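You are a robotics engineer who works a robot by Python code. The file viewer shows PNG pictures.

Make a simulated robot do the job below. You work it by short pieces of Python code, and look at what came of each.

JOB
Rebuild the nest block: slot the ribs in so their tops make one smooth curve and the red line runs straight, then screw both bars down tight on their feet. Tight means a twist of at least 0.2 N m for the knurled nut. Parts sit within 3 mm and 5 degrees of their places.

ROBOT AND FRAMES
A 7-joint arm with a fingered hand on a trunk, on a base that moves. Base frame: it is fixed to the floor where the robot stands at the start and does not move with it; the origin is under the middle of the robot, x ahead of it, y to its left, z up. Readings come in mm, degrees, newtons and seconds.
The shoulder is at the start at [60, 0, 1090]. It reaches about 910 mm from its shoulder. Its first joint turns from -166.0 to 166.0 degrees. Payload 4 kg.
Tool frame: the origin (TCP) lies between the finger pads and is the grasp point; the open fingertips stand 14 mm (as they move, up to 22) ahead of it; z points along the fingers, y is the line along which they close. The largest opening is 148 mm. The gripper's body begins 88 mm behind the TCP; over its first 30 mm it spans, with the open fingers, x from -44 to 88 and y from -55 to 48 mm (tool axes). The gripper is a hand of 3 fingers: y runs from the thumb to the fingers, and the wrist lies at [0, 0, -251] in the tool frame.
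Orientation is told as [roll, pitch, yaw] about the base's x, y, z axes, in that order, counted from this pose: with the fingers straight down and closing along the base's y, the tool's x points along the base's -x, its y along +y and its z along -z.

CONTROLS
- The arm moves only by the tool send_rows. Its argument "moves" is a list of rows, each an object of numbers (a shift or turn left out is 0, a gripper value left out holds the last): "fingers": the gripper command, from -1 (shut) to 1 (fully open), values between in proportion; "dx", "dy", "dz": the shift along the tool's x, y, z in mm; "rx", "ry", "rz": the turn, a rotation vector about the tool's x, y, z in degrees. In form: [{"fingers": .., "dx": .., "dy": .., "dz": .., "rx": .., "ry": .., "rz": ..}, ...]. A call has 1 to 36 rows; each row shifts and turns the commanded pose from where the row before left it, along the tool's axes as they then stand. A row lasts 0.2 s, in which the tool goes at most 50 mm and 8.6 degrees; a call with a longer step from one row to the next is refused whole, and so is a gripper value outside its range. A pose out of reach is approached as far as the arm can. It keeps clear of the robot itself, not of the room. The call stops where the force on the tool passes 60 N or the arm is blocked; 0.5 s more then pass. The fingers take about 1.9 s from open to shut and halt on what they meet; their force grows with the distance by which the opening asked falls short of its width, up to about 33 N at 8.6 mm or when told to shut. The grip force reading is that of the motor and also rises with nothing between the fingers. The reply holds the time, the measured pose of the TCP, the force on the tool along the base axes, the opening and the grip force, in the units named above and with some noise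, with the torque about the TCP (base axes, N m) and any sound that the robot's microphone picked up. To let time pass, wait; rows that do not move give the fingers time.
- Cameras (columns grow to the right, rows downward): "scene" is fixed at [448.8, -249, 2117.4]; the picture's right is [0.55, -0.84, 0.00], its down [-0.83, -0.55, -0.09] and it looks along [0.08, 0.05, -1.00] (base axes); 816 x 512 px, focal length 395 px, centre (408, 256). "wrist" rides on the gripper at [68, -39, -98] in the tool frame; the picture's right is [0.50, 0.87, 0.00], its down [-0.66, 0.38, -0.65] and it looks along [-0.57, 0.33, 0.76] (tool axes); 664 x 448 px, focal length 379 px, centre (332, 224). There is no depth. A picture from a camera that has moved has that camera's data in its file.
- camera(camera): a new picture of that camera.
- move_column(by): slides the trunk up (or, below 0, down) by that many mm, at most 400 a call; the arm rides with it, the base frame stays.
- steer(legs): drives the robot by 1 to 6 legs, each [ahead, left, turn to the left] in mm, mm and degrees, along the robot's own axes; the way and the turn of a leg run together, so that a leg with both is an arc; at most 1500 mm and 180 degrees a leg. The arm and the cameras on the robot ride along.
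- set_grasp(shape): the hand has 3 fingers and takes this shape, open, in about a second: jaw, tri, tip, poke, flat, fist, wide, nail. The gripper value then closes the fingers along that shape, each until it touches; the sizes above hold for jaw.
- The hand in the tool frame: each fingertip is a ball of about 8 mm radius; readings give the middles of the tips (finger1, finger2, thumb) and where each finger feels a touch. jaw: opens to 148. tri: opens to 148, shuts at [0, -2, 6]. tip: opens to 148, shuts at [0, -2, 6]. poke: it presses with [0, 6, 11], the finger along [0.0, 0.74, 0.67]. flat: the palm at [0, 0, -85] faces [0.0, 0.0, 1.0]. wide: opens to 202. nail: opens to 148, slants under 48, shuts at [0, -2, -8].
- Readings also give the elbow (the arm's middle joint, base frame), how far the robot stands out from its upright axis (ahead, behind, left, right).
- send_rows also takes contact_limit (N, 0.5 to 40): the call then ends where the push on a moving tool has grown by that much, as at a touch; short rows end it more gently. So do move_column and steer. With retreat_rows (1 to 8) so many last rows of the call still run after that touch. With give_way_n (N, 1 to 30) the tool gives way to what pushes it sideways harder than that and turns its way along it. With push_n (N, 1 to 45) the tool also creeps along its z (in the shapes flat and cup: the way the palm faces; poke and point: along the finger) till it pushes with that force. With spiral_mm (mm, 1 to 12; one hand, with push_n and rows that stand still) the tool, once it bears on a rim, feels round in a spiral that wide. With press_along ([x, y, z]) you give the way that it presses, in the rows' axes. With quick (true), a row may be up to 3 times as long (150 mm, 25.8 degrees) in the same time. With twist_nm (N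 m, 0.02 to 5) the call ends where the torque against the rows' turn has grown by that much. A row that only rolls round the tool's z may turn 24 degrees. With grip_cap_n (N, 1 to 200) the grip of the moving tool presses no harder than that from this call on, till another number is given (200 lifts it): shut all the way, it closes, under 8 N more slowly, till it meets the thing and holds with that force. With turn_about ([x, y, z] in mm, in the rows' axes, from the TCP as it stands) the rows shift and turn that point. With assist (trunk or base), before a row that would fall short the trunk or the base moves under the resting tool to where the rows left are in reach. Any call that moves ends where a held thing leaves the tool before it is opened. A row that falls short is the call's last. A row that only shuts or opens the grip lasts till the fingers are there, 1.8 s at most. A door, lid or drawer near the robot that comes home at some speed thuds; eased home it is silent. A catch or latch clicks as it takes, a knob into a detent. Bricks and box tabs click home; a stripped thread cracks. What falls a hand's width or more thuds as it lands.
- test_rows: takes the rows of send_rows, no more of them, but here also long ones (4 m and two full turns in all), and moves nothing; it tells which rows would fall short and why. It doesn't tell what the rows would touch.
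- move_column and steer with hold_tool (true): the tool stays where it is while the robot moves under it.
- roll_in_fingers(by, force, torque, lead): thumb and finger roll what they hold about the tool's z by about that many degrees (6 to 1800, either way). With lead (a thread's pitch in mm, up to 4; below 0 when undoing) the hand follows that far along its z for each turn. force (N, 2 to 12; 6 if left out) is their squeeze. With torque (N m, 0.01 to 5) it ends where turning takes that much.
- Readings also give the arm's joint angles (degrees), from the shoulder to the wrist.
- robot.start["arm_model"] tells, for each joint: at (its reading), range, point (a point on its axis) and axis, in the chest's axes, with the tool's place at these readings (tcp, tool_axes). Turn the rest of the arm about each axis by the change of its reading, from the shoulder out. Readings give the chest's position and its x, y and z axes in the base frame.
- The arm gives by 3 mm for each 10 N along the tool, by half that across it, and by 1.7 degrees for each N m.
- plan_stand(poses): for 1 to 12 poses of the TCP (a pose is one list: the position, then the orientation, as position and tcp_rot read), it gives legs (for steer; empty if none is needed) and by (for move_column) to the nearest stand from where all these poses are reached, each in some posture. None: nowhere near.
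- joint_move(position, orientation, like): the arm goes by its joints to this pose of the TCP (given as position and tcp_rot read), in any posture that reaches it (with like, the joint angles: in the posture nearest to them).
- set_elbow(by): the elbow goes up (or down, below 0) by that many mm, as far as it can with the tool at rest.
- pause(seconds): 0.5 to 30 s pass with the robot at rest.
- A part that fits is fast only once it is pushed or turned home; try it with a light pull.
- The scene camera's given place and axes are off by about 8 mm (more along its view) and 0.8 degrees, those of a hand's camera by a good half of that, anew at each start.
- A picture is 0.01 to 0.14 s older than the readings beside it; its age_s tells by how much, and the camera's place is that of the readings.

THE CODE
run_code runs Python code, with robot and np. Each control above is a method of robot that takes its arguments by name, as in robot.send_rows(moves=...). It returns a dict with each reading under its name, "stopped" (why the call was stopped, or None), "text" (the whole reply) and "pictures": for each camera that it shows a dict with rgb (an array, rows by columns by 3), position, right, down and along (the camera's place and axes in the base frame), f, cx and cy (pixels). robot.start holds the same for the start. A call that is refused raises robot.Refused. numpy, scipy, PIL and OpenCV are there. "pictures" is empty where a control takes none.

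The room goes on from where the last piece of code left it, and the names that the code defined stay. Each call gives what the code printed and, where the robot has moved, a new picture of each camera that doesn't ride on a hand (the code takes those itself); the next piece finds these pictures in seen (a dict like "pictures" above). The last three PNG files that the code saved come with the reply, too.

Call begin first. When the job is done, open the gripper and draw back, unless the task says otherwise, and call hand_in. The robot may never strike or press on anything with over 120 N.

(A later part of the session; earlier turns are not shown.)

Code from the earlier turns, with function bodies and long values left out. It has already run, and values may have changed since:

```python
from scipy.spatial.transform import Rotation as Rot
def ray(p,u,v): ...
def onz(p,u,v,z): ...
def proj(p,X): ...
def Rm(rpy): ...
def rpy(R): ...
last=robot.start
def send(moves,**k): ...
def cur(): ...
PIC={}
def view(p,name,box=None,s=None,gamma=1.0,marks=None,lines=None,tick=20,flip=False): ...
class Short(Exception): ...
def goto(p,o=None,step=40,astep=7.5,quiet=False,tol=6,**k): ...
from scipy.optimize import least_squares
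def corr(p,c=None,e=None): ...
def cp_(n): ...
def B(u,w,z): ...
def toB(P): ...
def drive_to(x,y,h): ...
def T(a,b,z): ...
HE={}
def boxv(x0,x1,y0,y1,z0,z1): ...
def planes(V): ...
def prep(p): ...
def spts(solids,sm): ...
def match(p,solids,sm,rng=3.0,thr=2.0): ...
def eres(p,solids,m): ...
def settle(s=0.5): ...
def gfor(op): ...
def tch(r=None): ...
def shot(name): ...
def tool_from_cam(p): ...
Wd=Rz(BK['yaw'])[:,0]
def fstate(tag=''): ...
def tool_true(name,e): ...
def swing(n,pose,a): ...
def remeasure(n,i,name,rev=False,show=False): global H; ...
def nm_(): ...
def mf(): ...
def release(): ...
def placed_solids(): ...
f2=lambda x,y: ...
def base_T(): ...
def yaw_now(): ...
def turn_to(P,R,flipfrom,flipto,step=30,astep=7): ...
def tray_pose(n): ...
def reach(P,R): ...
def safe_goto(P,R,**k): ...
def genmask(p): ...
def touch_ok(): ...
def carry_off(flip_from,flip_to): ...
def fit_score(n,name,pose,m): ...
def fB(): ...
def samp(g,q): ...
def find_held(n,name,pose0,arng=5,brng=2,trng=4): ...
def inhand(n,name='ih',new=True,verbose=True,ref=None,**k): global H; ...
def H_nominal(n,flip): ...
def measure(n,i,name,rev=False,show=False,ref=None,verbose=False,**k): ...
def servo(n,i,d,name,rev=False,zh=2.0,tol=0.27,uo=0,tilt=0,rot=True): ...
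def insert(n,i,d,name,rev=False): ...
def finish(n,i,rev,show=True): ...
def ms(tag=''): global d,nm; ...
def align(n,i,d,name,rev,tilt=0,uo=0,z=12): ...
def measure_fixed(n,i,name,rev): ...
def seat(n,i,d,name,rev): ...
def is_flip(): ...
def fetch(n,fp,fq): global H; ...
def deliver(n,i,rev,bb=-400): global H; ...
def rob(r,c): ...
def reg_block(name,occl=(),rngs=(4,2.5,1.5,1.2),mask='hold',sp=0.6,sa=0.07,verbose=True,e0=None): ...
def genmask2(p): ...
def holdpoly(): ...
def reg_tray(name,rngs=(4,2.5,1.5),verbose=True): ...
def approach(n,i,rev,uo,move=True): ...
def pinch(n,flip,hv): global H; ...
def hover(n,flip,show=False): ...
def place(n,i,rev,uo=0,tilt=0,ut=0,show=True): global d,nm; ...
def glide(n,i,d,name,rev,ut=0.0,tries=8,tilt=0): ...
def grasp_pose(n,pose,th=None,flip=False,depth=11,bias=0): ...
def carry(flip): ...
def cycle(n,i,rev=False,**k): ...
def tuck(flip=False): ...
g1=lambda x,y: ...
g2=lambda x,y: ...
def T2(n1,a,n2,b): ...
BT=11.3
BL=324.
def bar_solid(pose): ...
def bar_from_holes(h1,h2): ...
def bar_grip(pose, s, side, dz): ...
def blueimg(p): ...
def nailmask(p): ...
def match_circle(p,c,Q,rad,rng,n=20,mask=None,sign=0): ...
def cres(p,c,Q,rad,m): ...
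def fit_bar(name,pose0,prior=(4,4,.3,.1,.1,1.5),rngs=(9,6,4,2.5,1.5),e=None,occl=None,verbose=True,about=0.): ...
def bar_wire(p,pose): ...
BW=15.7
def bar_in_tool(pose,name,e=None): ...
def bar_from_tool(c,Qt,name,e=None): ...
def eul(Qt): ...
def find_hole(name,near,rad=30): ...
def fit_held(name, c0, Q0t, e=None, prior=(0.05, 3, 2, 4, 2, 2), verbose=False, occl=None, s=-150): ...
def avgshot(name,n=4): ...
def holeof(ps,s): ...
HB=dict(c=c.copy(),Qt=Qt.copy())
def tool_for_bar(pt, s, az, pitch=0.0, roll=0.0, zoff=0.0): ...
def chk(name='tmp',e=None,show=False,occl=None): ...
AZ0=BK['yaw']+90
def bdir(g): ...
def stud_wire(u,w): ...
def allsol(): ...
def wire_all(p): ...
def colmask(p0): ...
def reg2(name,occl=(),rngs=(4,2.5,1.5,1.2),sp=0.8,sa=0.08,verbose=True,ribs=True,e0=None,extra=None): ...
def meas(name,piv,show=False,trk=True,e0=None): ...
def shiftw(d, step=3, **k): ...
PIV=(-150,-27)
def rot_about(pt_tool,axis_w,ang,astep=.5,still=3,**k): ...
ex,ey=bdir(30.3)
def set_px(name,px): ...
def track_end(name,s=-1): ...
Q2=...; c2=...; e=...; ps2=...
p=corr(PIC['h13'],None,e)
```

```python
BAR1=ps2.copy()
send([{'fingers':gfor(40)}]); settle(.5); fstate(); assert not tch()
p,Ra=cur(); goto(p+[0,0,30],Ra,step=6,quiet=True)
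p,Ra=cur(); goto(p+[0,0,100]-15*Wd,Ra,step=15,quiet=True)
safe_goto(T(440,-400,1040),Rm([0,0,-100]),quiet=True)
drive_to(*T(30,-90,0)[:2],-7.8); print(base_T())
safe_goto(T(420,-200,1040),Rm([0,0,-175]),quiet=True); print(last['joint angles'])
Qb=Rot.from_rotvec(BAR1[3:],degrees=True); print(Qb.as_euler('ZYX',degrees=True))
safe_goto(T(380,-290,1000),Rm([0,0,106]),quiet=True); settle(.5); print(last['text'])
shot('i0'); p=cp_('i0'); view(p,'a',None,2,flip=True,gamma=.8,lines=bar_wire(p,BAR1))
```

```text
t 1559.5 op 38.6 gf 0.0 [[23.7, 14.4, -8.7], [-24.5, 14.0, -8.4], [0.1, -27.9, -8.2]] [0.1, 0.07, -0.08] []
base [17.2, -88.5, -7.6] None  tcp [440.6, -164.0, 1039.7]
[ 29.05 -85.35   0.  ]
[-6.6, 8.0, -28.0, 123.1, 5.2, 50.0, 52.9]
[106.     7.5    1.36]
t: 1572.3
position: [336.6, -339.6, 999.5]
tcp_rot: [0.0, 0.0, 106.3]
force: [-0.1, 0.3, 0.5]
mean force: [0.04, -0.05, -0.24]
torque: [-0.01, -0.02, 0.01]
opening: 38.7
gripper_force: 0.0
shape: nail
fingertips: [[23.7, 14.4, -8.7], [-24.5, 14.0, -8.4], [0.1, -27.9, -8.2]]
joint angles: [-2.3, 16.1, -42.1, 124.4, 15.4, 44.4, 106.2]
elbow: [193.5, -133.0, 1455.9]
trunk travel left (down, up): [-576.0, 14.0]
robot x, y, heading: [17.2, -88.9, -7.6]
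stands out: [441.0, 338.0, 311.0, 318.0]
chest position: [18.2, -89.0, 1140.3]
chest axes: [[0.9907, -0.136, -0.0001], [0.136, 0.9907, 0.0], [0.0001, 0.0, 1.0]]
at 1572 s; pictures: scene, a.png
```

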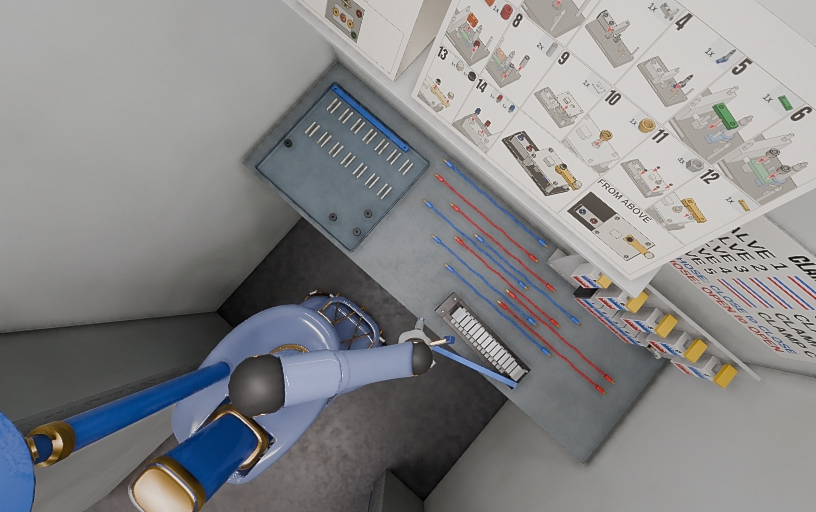

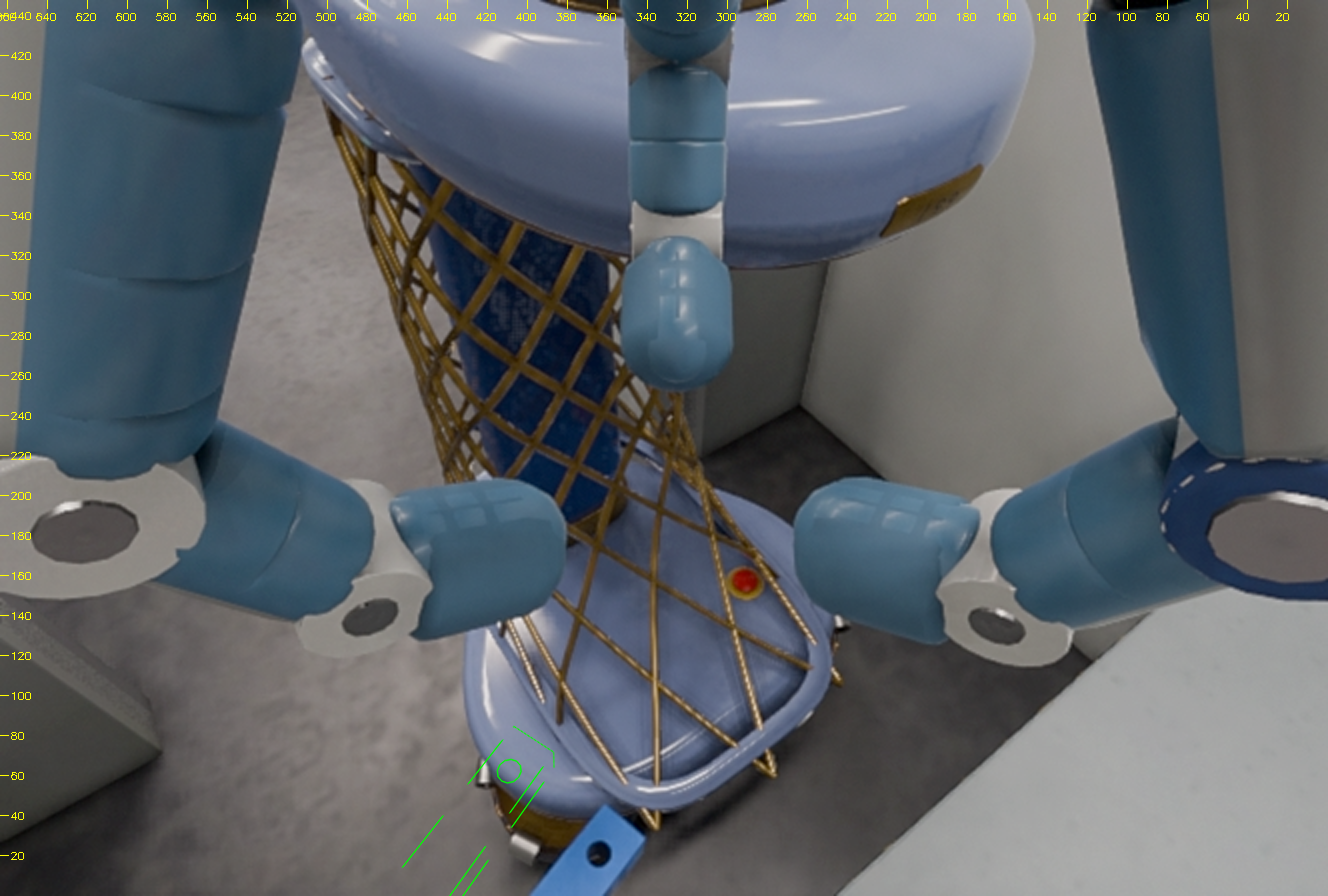

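```python
h=find_hole('i0',(364,21),rad=21); print(h)
p=cp_('i0'); X=onz(p,*h[0],861.5); print(toB(X))
def bar_on_pivot(piv,gam,pitch,ztop,roll=0.):
    Q=Rot.from_euler('ZYX',[AZ0+gam,-pitch,roll],degrees=True)
    return np.concatenate([B(*piv,ztop)+Q.apply([150,0,0]),Q.as_rotvec(degrees=True)])
q=toB(X); g=np.degrees(np.arctan2(-27-q[1],q[0]+150)); print(g,np.hypot(q[0]+150,q[1]+27))
safe_goto(B(85,-130,935),Rm([0,0,AZ0+g]),quiet=True); settle(.7); shot('i1'); settle(2); shot('i2')
for n in ('i1','i2'):
    ps=fit_bar(n,bar_on_pivot(PIV,g,-7.5,900.8),prior=(2,4,3,4,.3,.5),rngs=(14,9,6,4,2.5,1.5),about=150); print(toB(holeof(ps,-150)),toB(holeof(ps,150)),Rot.from_rotvec(ps[3:],degrees=True).as_euler('ZYX',degrees=True))
p=cp_('i2'); view(p,'a',None,2,flip=True,gamma=.8,lines=bar_wire(p,ps))
```

```text
(array([364.41,  21.  ]), np.float32(105.57485))
[ 124.74 -138.91  861.5 ]
22.162740263110635 296.6532056578385
bar 117 [14] med 0.19 d [-0.35 -0.58 -2.27 -0.1   0.12 -0.51] sd [0.48 0.12 0.61 0.37 0.29 0.08]
[-151.29  -28.71  899.2 ] [ 125.08 -138.42  859.44] [98.62  7.62 -0.16]
bar 118 [14] med 0.20 d [-0.22 -0.55 -2.24 -0.09  0.13 -0.51] sd [0.48 0.12 0.61 0.37 0.29 0.08]
[-151.18  -28.81  899.27] [ 125.19 -138.5   859.45] [98.62  7.63 -0.16]
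at 1576 s; pictures: scene, a.png
```

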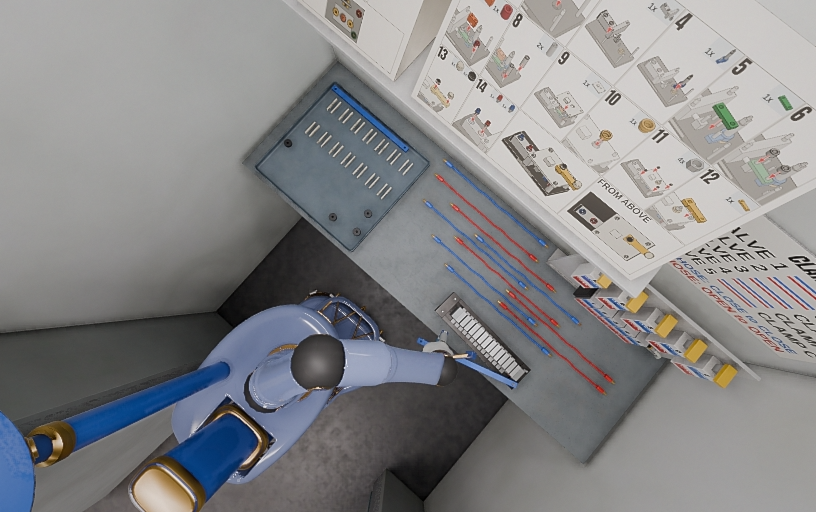

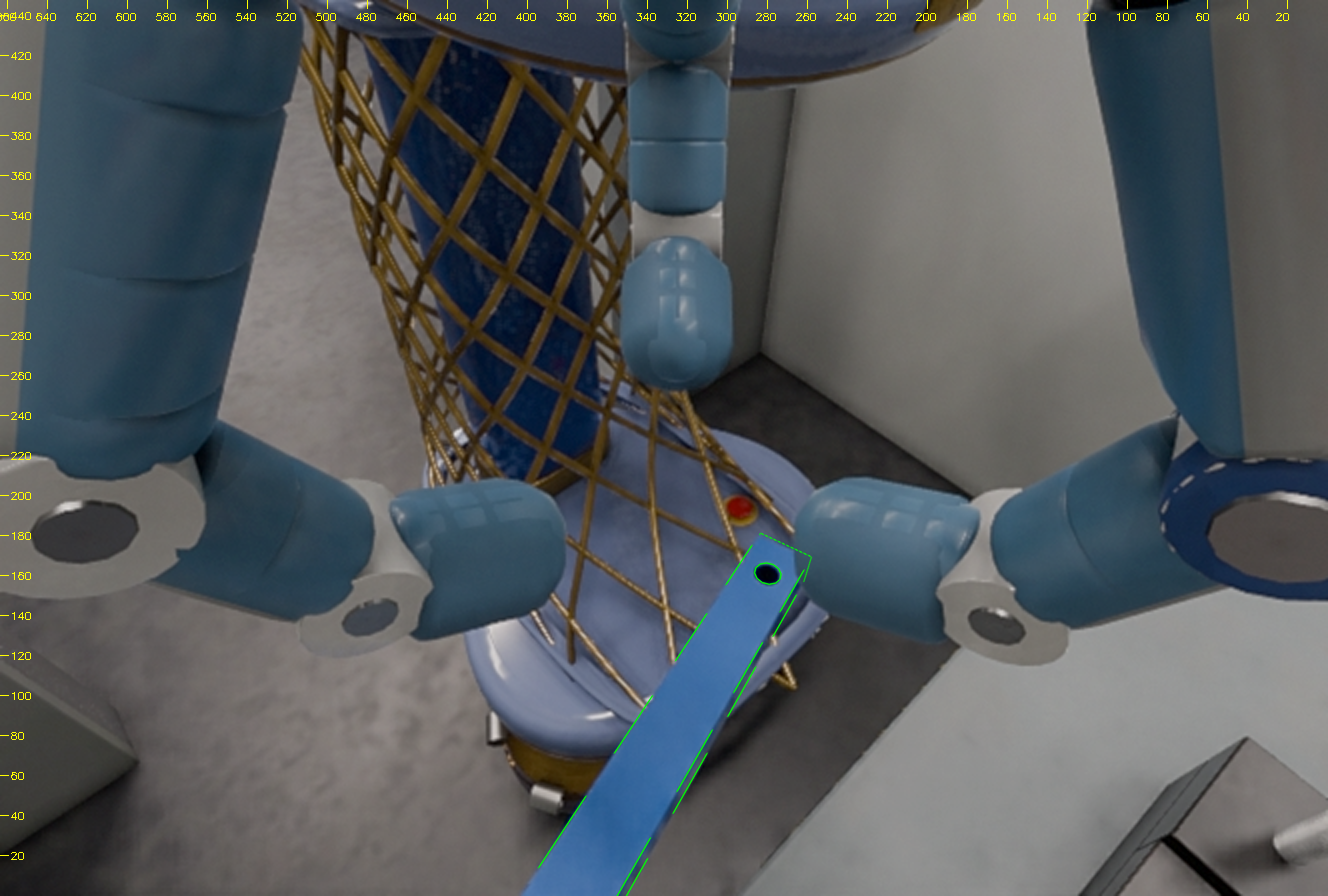

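```python
p=cp_('i2'); print([toB(onz(p,u,v,853)) for u,v in [(290,0),(185,124)]])
BAR1=ps.copy()
def end_grip(ps,s=139,ty=-5,tz=-15,roll0=True):
    an=Rot.from_rotvec(ps[3:],degrees=True).as_euler('ZYX',degrees=True)
    if roll0: an[2]=0
    Q=Rot.from_euler('ZYX',an,degrees=True).as_matrix(); R=Q@np.diag([-1,1,-1.])
    return holeof(ps,s)-R@np.array([0,ty,tz]),R
P,R=end_grip(BAR1,ty=-7); print(toB(P),rpy(R))
safe_goto(P+[0,0,40],R,quiet=True); settle(.5)
goto(P+[0,0,22],R,step=8,quiet=True); settle(.5); shot('i3')
ps=fit_bar('i3',BAR1,prior=(2,4,3,4,.3,.5),rngs=(14,9,6,4,2.5,1.5),about=150); print(toB(holeof(ps,150)),Rot.from_rotvec(ps[3:],degrees=True).as_euler('ZYX',degrees=True))
Pt,Rt=tool_from_cam(PIC['i3']); print(Rt.T@(holeof(ps,139)-Pt), toB(Pt))
p=cp_('i3'); view(p,'a',None,2,flip=True,gamma=.8,lines=bar_wire(p,ps))
```

```text
[array([ 71.22, -85.62, 853.  ]), array([152.17, -94.18, 853.  ])]
[ 110.63 -140.25  846.04] [ 0.    7.63 98.62]
bar 69 [20] med 0.11 d [ 3.64 -0.12 -4.85  3.44  0.15  0.  ] sd [0.55 0.22 0.75 1.45 0.28 0.1 ]
[ 128.   -139.46  854.16] [98.62  7.78  3.28]
[-2.3  -4.45 13.56] [ 115.82 -139.46  869.38]
at 1579 s; pictures: scene, a.png
```

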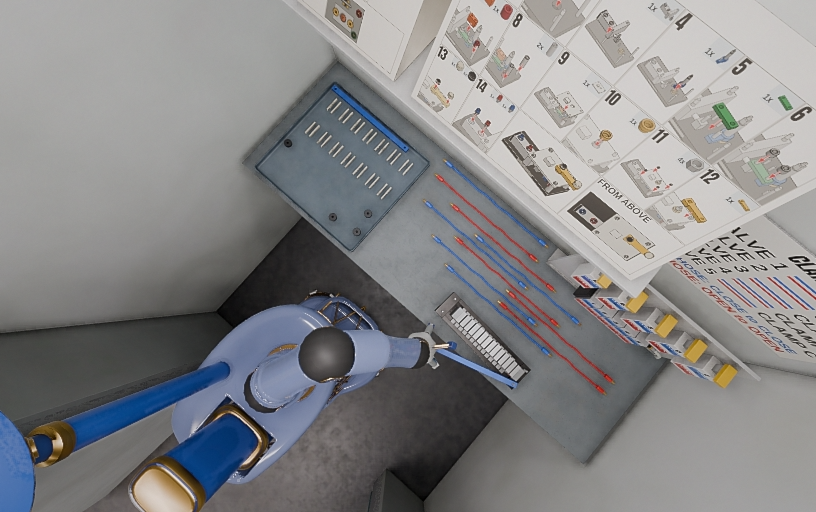

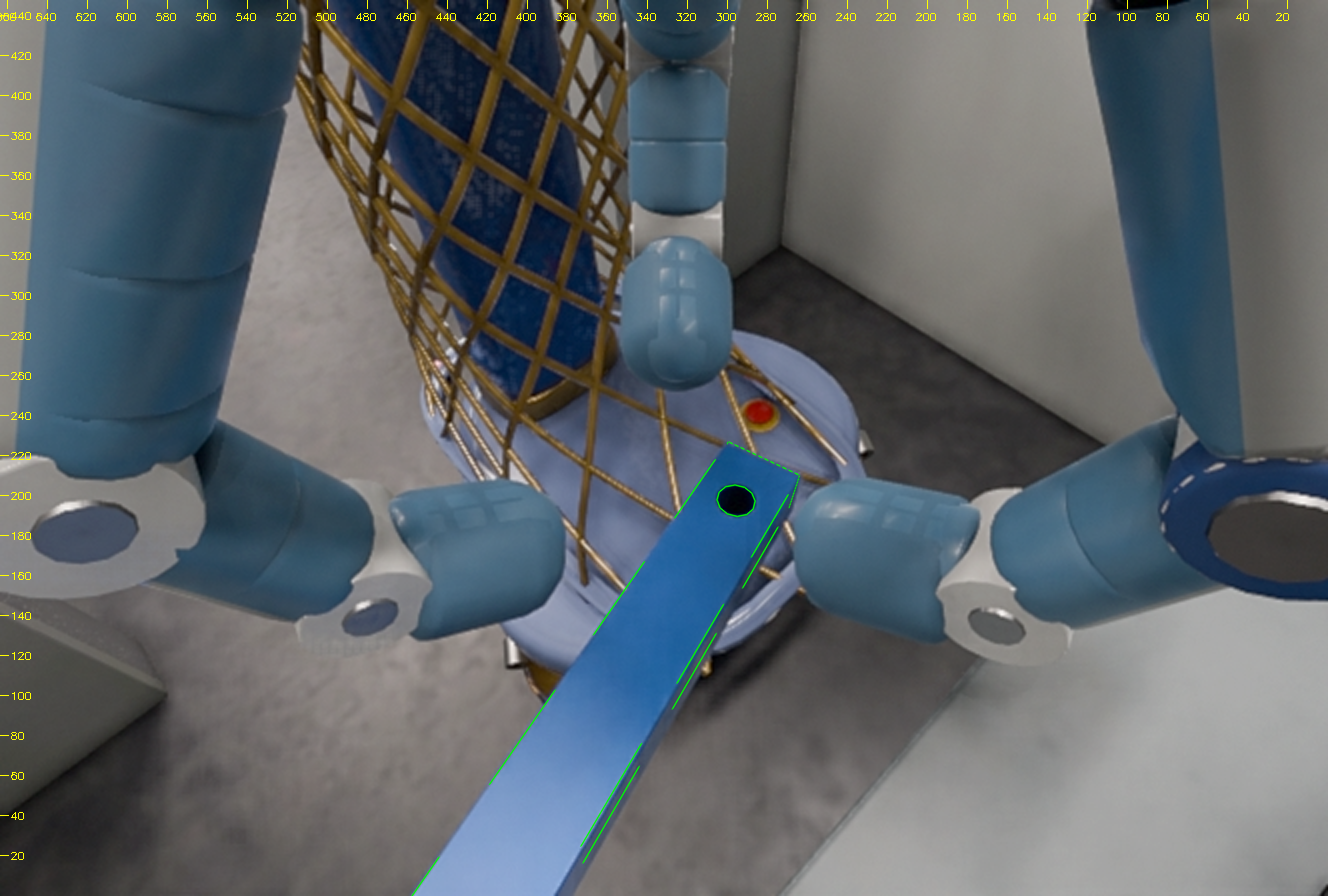

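```python
def hole_on_arc(name,px,piv,rad,e=None):
    p=corr(PIC[name],None,e); o,d=ray(p,*px); c=B(*piv,0)
    t=least_squares(lambda t:np.linalg.norm((o+d*t[0]-c)[:2])-rad,[110.]).x[0]; return o+d*t
h2=find_hole('i2',(280,161),rad=22); h3=find_hole('i3',(296,197),rad=24); h0=find_hole('i0',(364,21),rad=21); print(h0,h2,h3)
for n,h in (('i0',h0),('i2',h2),('i3',h3)): print(toB(hole_on_arc(n,h[0],PIV,298.1)))
A=np.zeros((3,3));b=np.zeros(3)
for n,h in (('i0',h0),('i2',h2),('i3',h3)):
    o,d=ray(cp_(n),*h[0]); d=d/np.linalg.norm(d); M=np.eye(3)-np.outer(d,d); A+=M; b+=M@o
print(toB(np.linalg.solve(A,b)))
```

```text
(array([364.41,  21.  ]), np.float32(105.57485)) (array([280.51, 160.7 ]), np.float32(86.02702)) (array([295.9 , 197.81]), np.float32(213.792))
[ 125.28 -141.39  850.63]
[ 126.09 -139.41  856.75]
[ 126.66 -138.01  857.65]
[ 125.45 -138.62  858.66]
at 1579 s; pictures: none, as the robot has not moved
```

```python
def bar_from_holes(Hp,Hf,roll=0.):
    v=np.array(Hf)-Hp; az=np.degrees(np.arctan2(v[1],v[0])); pit=np.degrees(np.arctan2(v[2],np.hypot(*v[:2])))
    Q=Rot.from_euler('ZYX',[az,-pit,roll],degrees=True); return np.concatenate([np.array(Hf)-Q.apply([150,0,0]),Q.as_rotvec(degrees=True)])
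BAR1=bar_from_holes(B(-150,-27,898.5),B(126.2,-138.4,858.0))
P,R=end_grip(BAR1,ty=-7); Pt,Rt=tool_from_cam(PIC['i3'])
P1=P+R@[0,0,-7]; print(toB(P1),P1-Pt)
shiftw(P1-Pt,step=2,contact_limit=2.5); print(last['stopped'],toB(cur()[0]),mf()); fstate()
def tool_pt(X): 
    p,Ra=cur(); return Ra.T@(np.array(X)-p)
rot_about(tool_pt(B(*PIV,890)),[0,0,1],3.8,astep=.4,contact_limit=3); print(last['stopped']); settle(1); fstate(); shot('i4'); print(toB(cur()[0]))
p=cp_('i4'); view(p,'a',None,2,flip=True,gamma=.8)
```

```text
[ 112.47 -140.41  851.56] [ -1.68  -3.04 -17.82]
None [ 112.41 -141.03  852.  ] [-0.08 -0.03  0.24]
 t 1581.7 op 38.7 gf 0.1 [[25.5, 14.0, -7.7], [-24.5, 14.0, -8.4], [0.1, -27.9, -8.2]] [-0.08, -0.03, 0.24] []
None
 t 1585.5 op 38.7 gf 0.1 [[25.5, 14.0, -7.7], [-24.5, 14.0, -8.4], [0.1, -27.9, -8.2]] [0.37, -0.03, 0.0] []
[ 102.79 -157.28  850.5 ]
at 1586 s; pictures: scene, a.png
```

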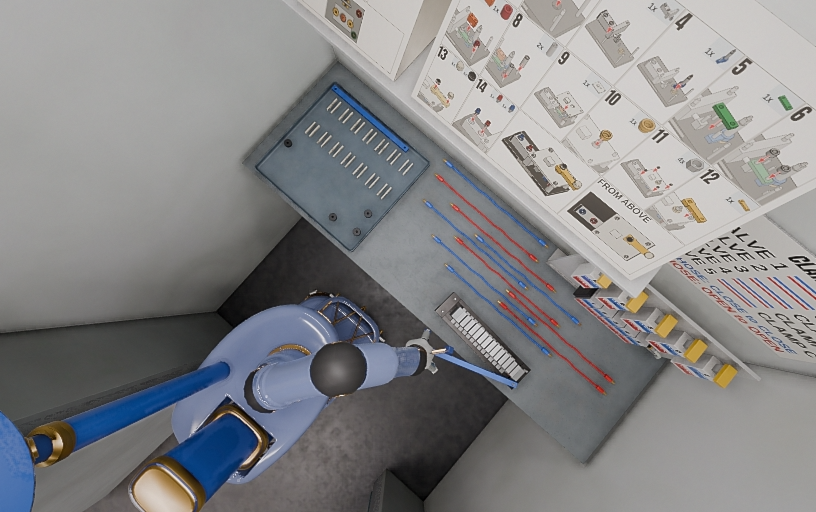

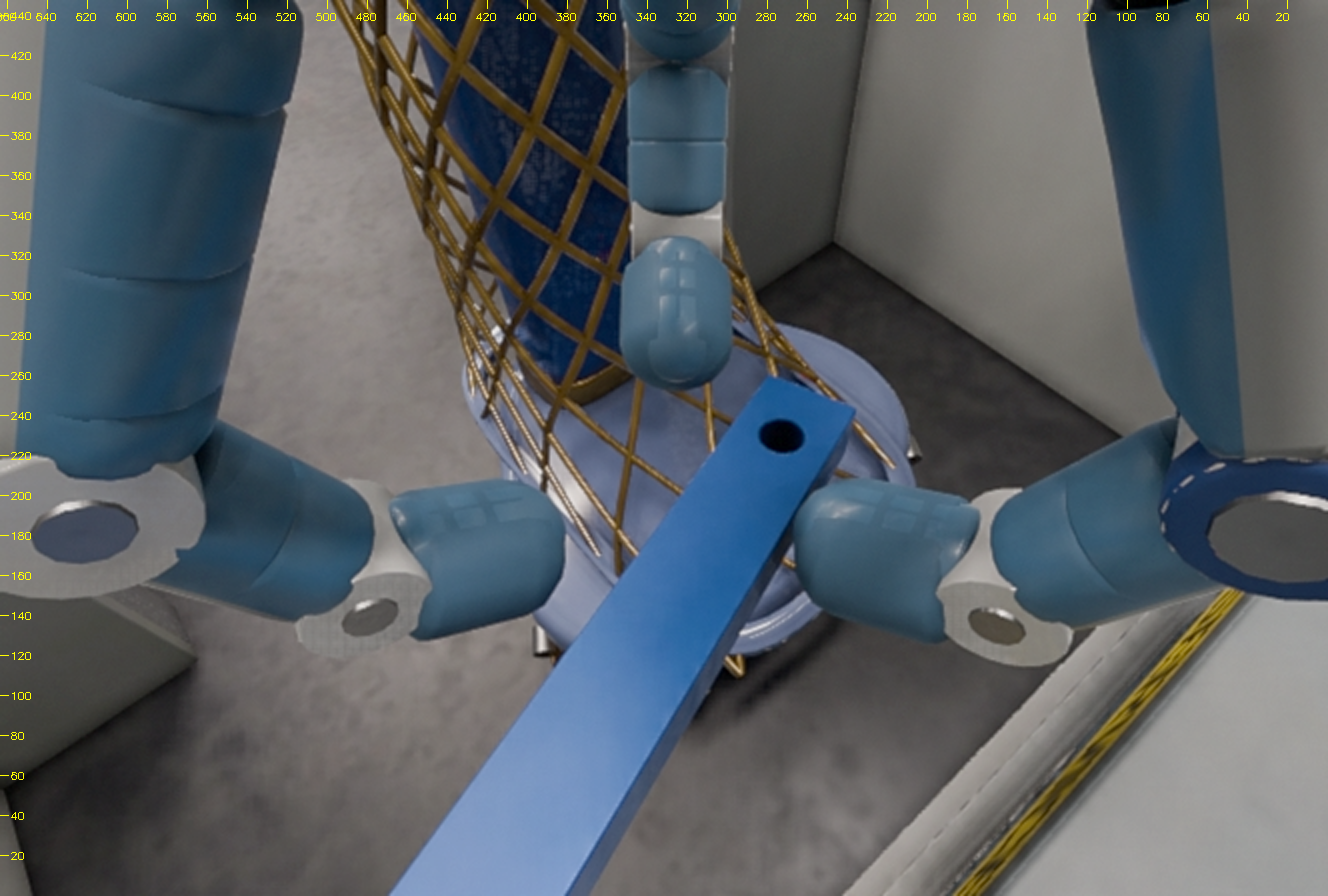

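```python
def end_in_tool(name,near,piv,rad=298.1,e=None):
    h=find_hole(name,near,rad=26); X=hole_on_arc(name,h[0],piv,rad,e); Pt,Rt=tool_from_cam(PIC[name]) if e is None else tool_true(name,e)
    print(h,toB(X),'tool',Rt.T@(X-Pt)); return X,Rt.T@(X-Pt),h[0]
X,xt,px=end_in_tool('i4',(273,230),PIV)
dt=np.array([xt[0]+11,-2,xt[2]+15]); print(dt)
_,Ra=cur(); shiftw(Ra@dt,step=1.5,contact_limit=2.5); print(last['stopped'],mf()); settle(.5); shot('i5'); fstate()
X,xt,px=end_in_tool('i5',(275,240),PIV)
p=cp_('i5'); view(p,'a',None,2,flip=True,gamma=.8)
```

```text
(array([273.12, 229.79]), np.float32(275.02325)) [ 120.28 -152.75  861.25] tool [-10.   -11.89 -12.03]
[ 1.   -2.    2.97]
None [ 0.02  0.19 -0.37]
 t 1587.4 op 38.7 gf 0.1 [[25.5, 14.0, -7.7], [-24.5, 14.0, -8.4], [0.1, -27.9, -8.2]] [0.19, -0.45, 0.15] []
(array([271.55, 235.34]), np.float32(277.94574)) [ 121.9  -149.2   862.83] tool [ -9.43 -12.23 -15.34]
at 1587 s; pictures: scene, a.png
```

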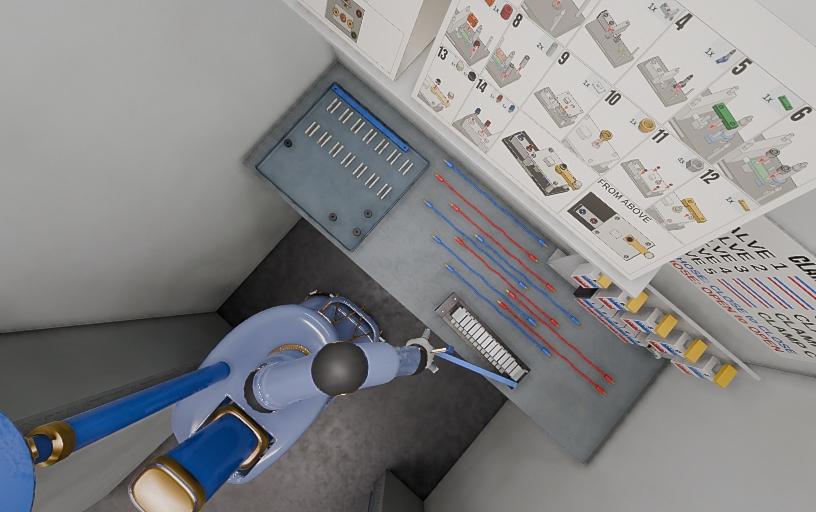

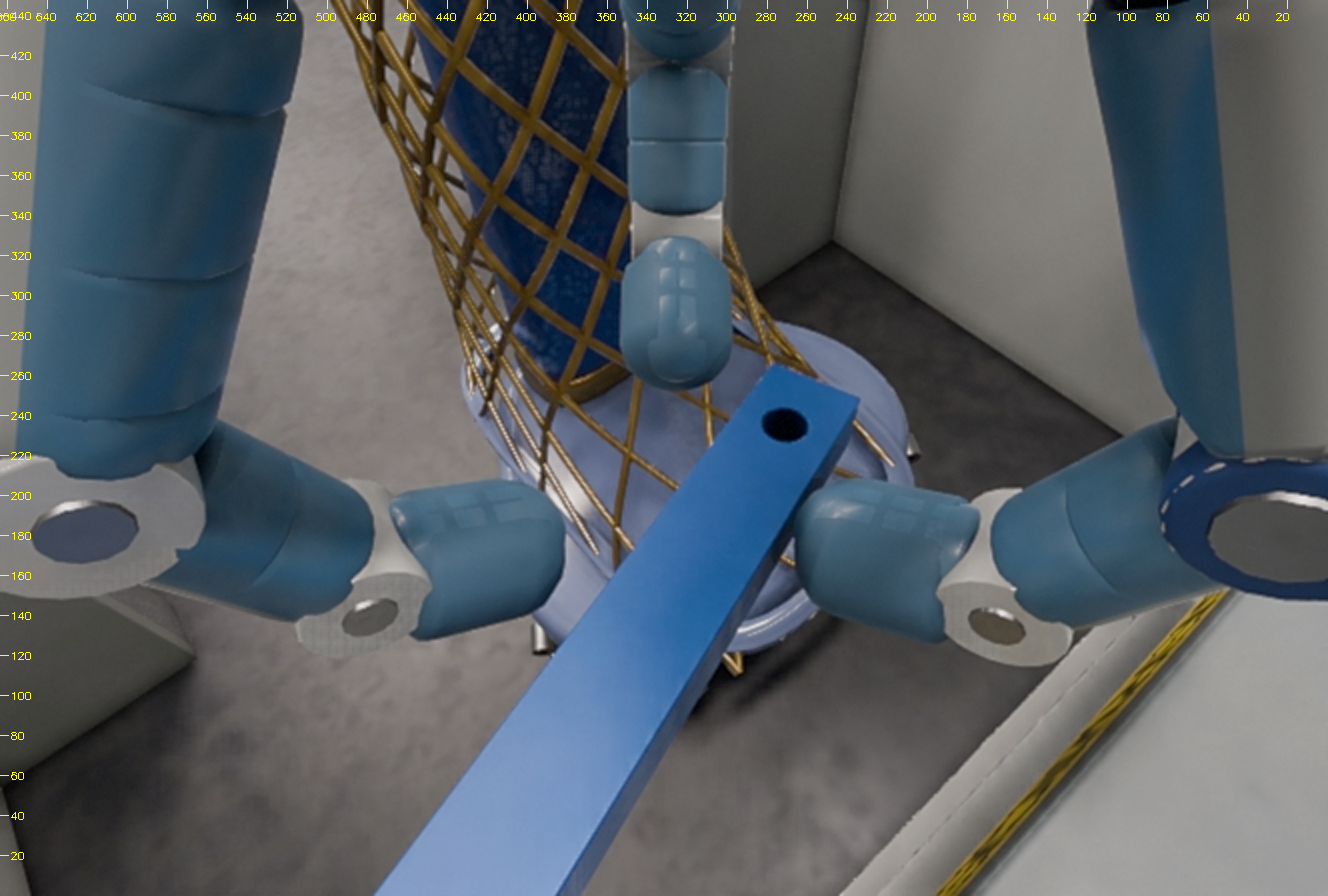

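```python
def fit_end(name,near,piv,zp=898.5,e=None,rad=298.1,show=True,roll=0.,dts=(-6,-3,0,3)):
    p=corr(PIC[name],None,e); h=find_hole(name,near,rad=26); X=hole_on_arc(name,h[0],piv,rad,e); o,d=ray(p,*h[0]); Pt,Rt=tool_from_cam(PIC[name]) if e is None else tool_true(name,e)
    for dt in dts:
        ps=fit_bar(name,bar_from_holes(B(*piv,zp),X-d*dt,roll),prior=(4,4,4,3,.3,1.),rngs=(2.9,2,1.5),about=150,e=e)
        print(dt,toB(holeof(ps,150)),Rt.T@(holeof(ps,150)-Pt),Rot.from_rotvec(ps[3:],degrees=True).as_euler('ZYX',degrees=True))
    if show: view(p,'a',(200,80,420,280),5,flip=True,gamma=.8,lines=bar_wire(p,ps))
    return ps
ps=fit_end('i5',(272,235),PIV,dts=(3,0,-6,-3))
```

```text
bar 175 [20] med 0.14 d [ 2.62  0.93 -3.05 -1.42  0.42  0.12] sd [0.19 0.06 0.21 0.18 0.2  0.07]
3 [ 122.35 -149.74  861.95] [-10.18 -11.94 -14.55] [101.17   6.82  -1.41]
bar 177 [20] med 0.14 d [ 0.92  0.36 -1.   -1.4   0.24  0.07] sd [0.19 0.06 0.2  0.17 0.2  0.07]
0 [ 122.48 -149.86  861.73] [-10.37 -11.89 -14.36] [101.24   7.07  -1.39]
bar 175 [20] med 0.17 d [-2.6  -0.76  3.01 -1.35 -0.11 -0.02] sd [0.2  0.06 0.21 0.18 0.2  0.07]
-6 [ 122.71 -150.09  861.3 ] [-10.74 -11.78 -13.98] [101.39   7.55  -1.35]
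bar 176 [20] med 0.16 d [-0.82 -0.21  1.01 -1.38  0.06  0.02] sd [0.2  0.06 0.2  0.18 0.2  0.07]
-3 [ 122.6  -149.97  861.51] [-10.56 -11.84 -14.17] [101.31   7.31  -1.38]
at 1587 s; pictures: a.png
```

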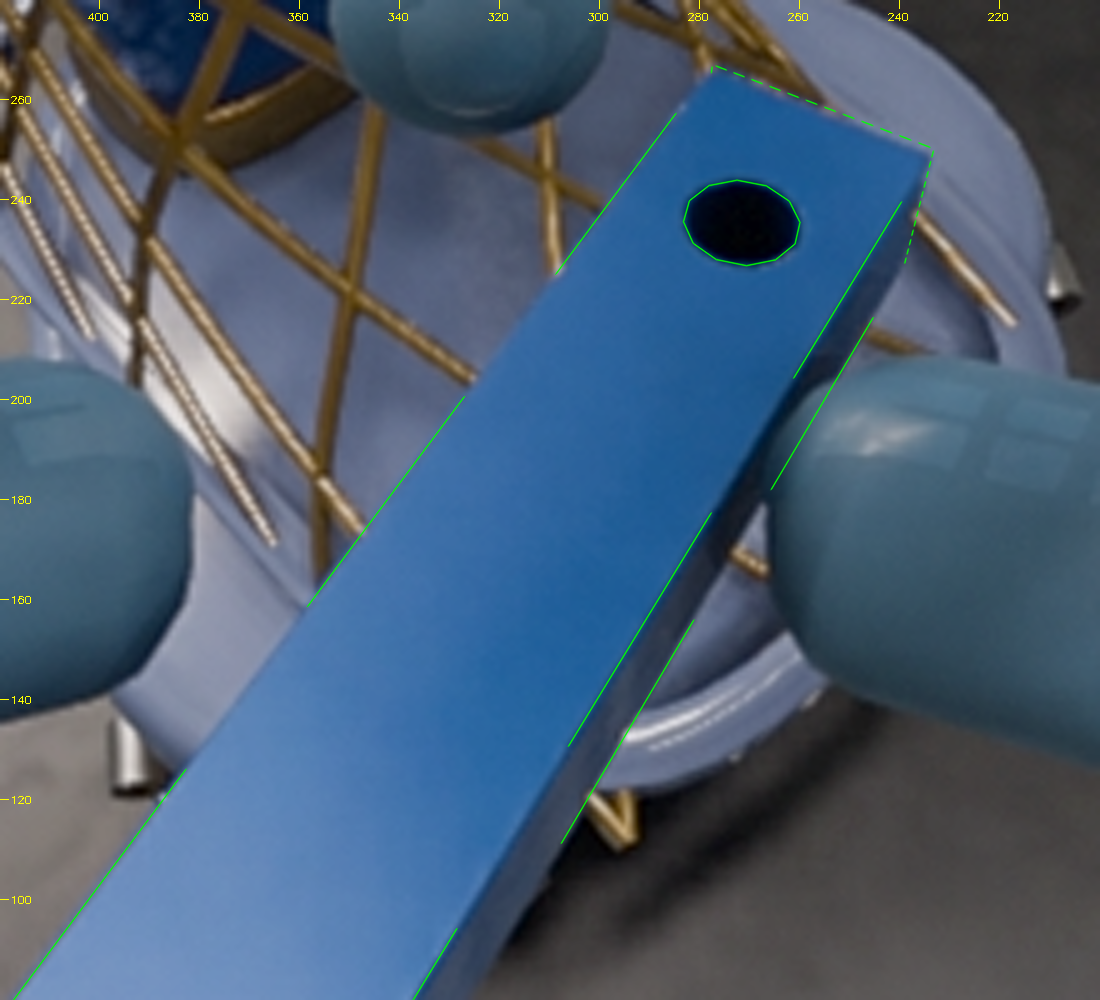

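```python
send([{'dz':1.0},{},{}])
send([{'fingers':-1}],grip_cap_n=8); send([{}]*5); settle(1); fstate(); shot('i6')
def lenw(piv):
    v=cur()[0]-B(*piv,890); v[2]=0; v/=np.linalg.norm(v); return v,np.array([-v[1],v[0],0])
def ease(piv,lim=.8,k=.22):
    for j in range(4):
        ex,ey=lenw(piv); fa=mf()@ex
        if abs(fa)<lim: break
        shiftw(np.clip(fa*k,-1.5,1.5)*ex,step=.6)
    return fa
for i in range(4):
    fa=ease(PIV); ex,ey=lenw(PIV)
    rot_about(tool_pt(B(*PIV,891)),-ey,2.0,astep=.4,still=4)
    print(i,'before %.1f'%fa,'F along %.1f side %.1f z %.1f'%(mf()@ex,mf()@ey,mf()[2]),toB(cur()[0]),last['opening'])
    if abs(mf()[2])>4: break
ease(PIV); shot('i7'); fstate()
p=cp_('i7'); view(p,'a',None,2,flip=True,gamma=.8)
```

```text
t 1591.6 op 16.8 gf 7.5 [[10.4, 7.0, -9.7], [-8.7, 6.6, -8.1], [-0.5, -21.1, -8.3]] [-0.02, 0.46, 0.16] ['touch: [[10.5, 1.5, -9.0], [-9.1, 0.9, -9.2], [0.0, -15.6, -8.2]]']
0 before 0.5 F along 0.7 side -0.1 z -0.7 [ 103.93 -157.23  858.2 ] 16.5
1 before 0.7 F along 0.0 side -0.2 z -0.5 [ 104.82 -159.6   867.  ] 16.5
2 before 0.0 F along 0.0 side 0.3 z -0.6 [ 105.75 -157.35  872.7 ] 16.5
3 before 0.0 F along 0.4 side -0.3 z -0.9 [ 104.71 -157.    885.3 ] 16.5
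 t 1599.3 op 16.5 gf 7.4 [[10.4, 7.0, -9.7], [-8.7, 6.6, -8.1], [-0.5, -21.1, -8.3]] [0.16, 0.46, -0.95] ['touch: [[11.7, 0.6, -7.7], [-9.6, 0.9, -9.4], [0.5, -14.8, -8.3]]']
at 1599 s; pictures: scene, a.png
```

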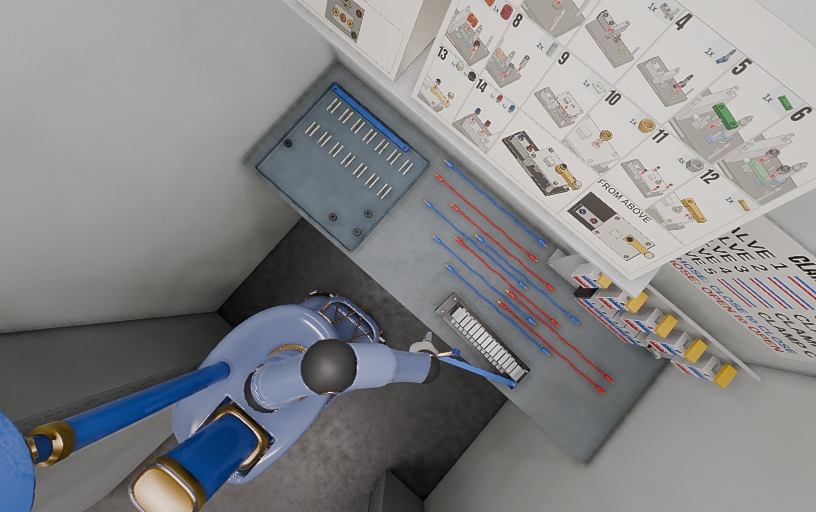

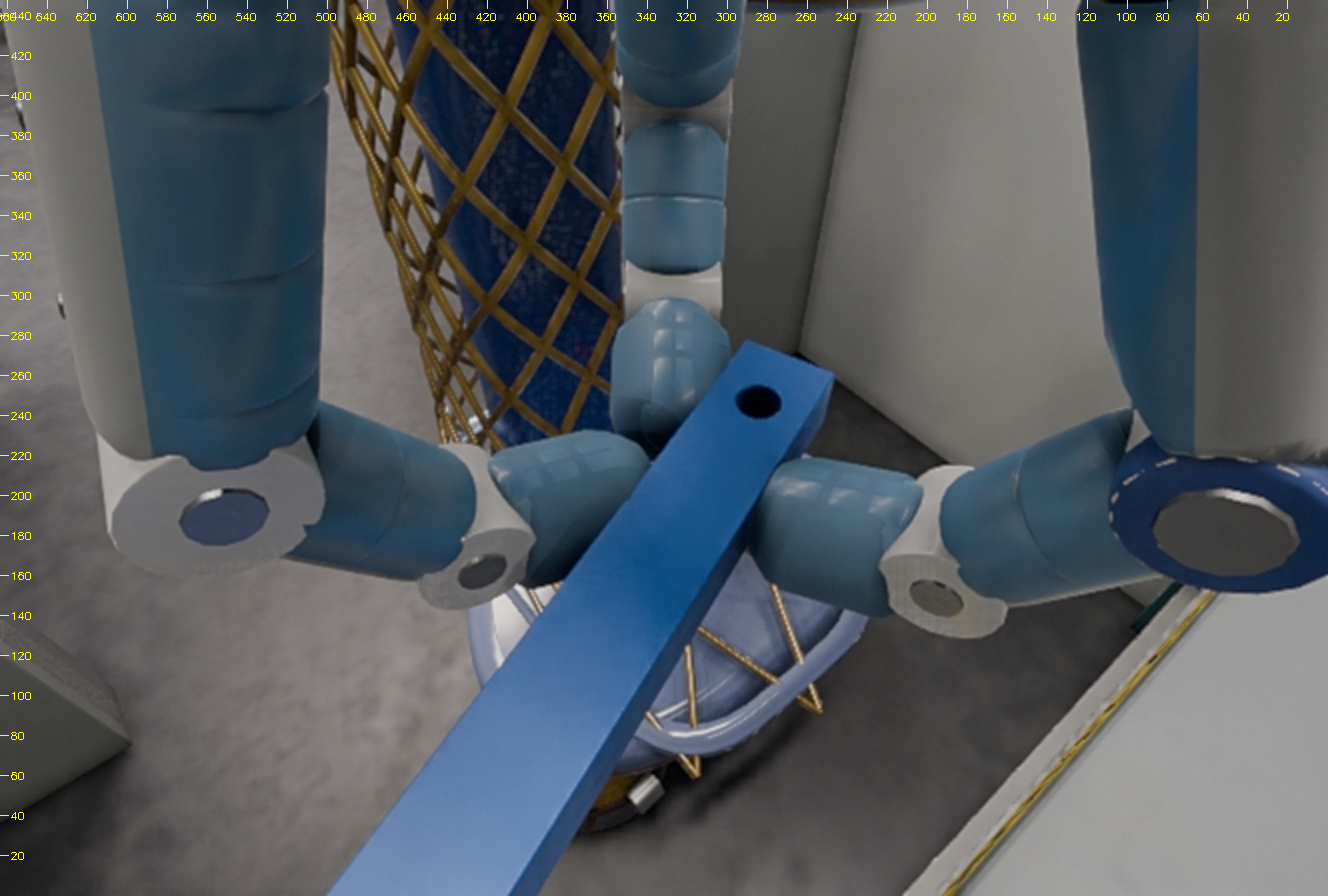

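```python
def gam_now(piv,sgn=1):
    q=toB(cur()[0]); return np.degrees(np.arctan2(piv[1]-q[1],q[0]-piv[0]))
def step2(piv,dg,dp,tag=''):
    fa=ease(piv); ex,ey=lenw(piv); rv=np.array([0,0,dg])-ey*dp; n=np.linalg.norm(rv)
    rot_about(tool_pt(B(*piv,890)),rv/n,n,astep=.45,still=4); ex,ey=lenw(piv)
    print(tag,'F along %.1f side %.1f z %.1f'%(mf()@ex,mf()@ey,mf()[2]),toB(cur()[0]),last['opening'],last['stopped'])
    if abs(mf()[2])>3.5 or abs(mf()@ey)>3: raise Short('force')
for i in range(6):
    z=cur()[0][2]
    step2(PIV,-2.2,np.clip((912-z)/289*57.3,-.5,1.2),i)
ease(PIV); settle(.5); shot('i8'); fstate()
e,m=reg2('i8')
p=corr(PIC['i8'],None,e); view(p,'a',None,2,flip=True,gamma=.8,lines=wire_all(p)+stud_wire(150,-27)+stud_wire(150,27))
```

```text
0 F along 0.7 side 0.0 z -0.9 [ 110.04 -148.59  891.9 ] 16.5 None
1 F along 0.1 side 0.1 z -1.0 [ 115.14 -137.66  898.3 ] 16.5 None
2 F along 0.3 side 0.1 z -0.9 [ 119.14 -126.98  902.1 ] 16.5 None
3 F along -0.8 side 0.1 z -0.9 [ 121.7  -116.39  908.7 ] 16.5 None
4 F along 2.4 side 0.1 z -0.6 [ 124.31 -106.42  911.7 ] 16.4 None
5 F along 0.3 side -0.0 z -0.7 [126.97 -94.92 915.  ] 16.1 None
 t 1614.1 op 16.1 gf 7.9 [[9.2, 7.3, -10.5], [-7.0, 6.6, -9.8], [-0.5, -21.1, -8.3]] [0.2, 0.68, -1.12] ['touch: [[8.9, 1.8, -9.9], [-7.1, 1.3, -9.2], [0.1, -14.4, -7.8]]']
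reg 109 0 med 0.15 [-0.45 -0.21  0.22 -0.03  0.04 -0.01] sd [0.24 0.29 0.37 0.07 0.07 0.08]
at 1614 s; pictures: scene, a.png
```

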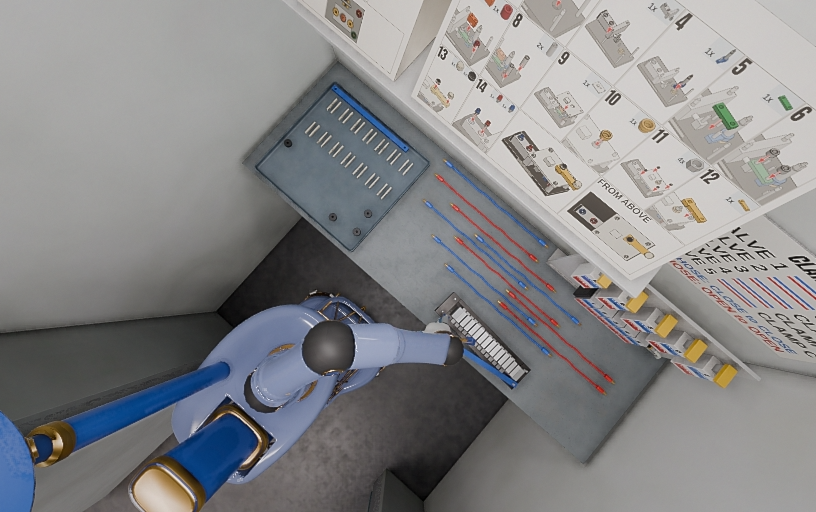

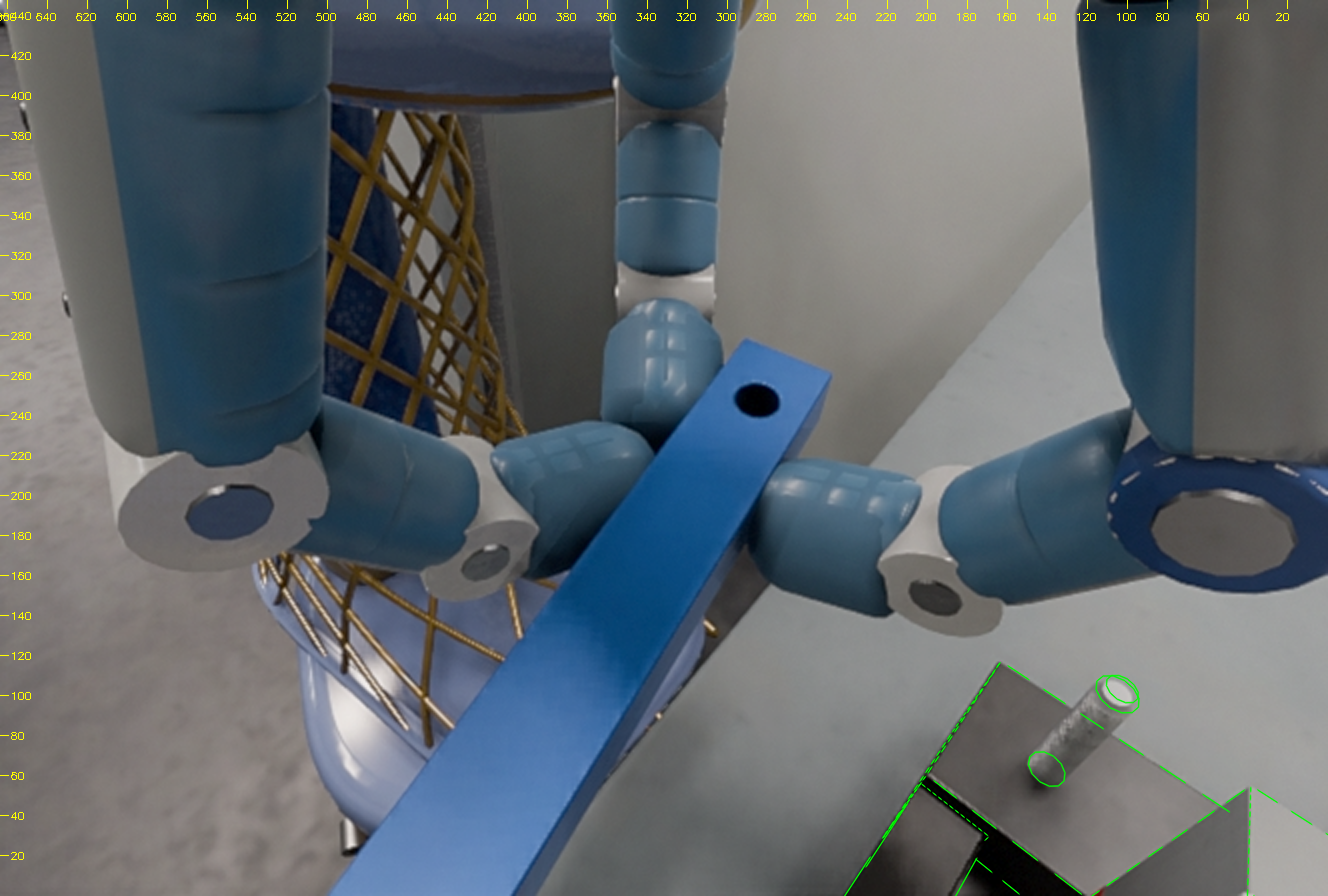

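```python
ps=fit_end('i8',(285,247),PIV,zp=896,e=e,rad=297.6,dts=(3,-3,0))
Pt,Rt=tool_true('i8',e); print(toB(Pt),rpy(Rt))
p=corr(PIC['i8'],None,e); view(p,'b',(60,30,200,140),9,flip=True,gamma=.8,lines=stud_wire(150,-27))
```

```text
bar 149 [15] med 0.17 d [ 1.36  0.62 -1.63  1.84  0.55  0.24] sd [0.26 0.08 0.26 0.18 0.21 0.06]
3 [140.19 -90.1  933.11] [-11.1   -6.54 -16.25] [89.37 -6.89  1.81]
bar 150 [15] med 0.14 d [-2.08 -0.73  2.28  1.81  0.23  0.1 ] sd [0.26 0.07 0.25 0.18 0.2  0.06]
-3 [140.65 -90.32 932.75] [-11.57  -6.42 -15.84] [89.5  -6.38  1.8 ]
bar 150 [15] med 0.16 d [-0.34 -0.06  0.34  1.82  0.41  0.17] sd [0.26 0.07 0.25 0.18 0.2  0.06]
0 [140.42 -90.21 932.93] [-11.34  -6.48 -16.05] [89.44 -6.61  1.8 ]
[129.58 -94.59 915.86] [ 0.36 -5.79 89.2 ]
at 1614 s; pictures: a.png, b.png
```

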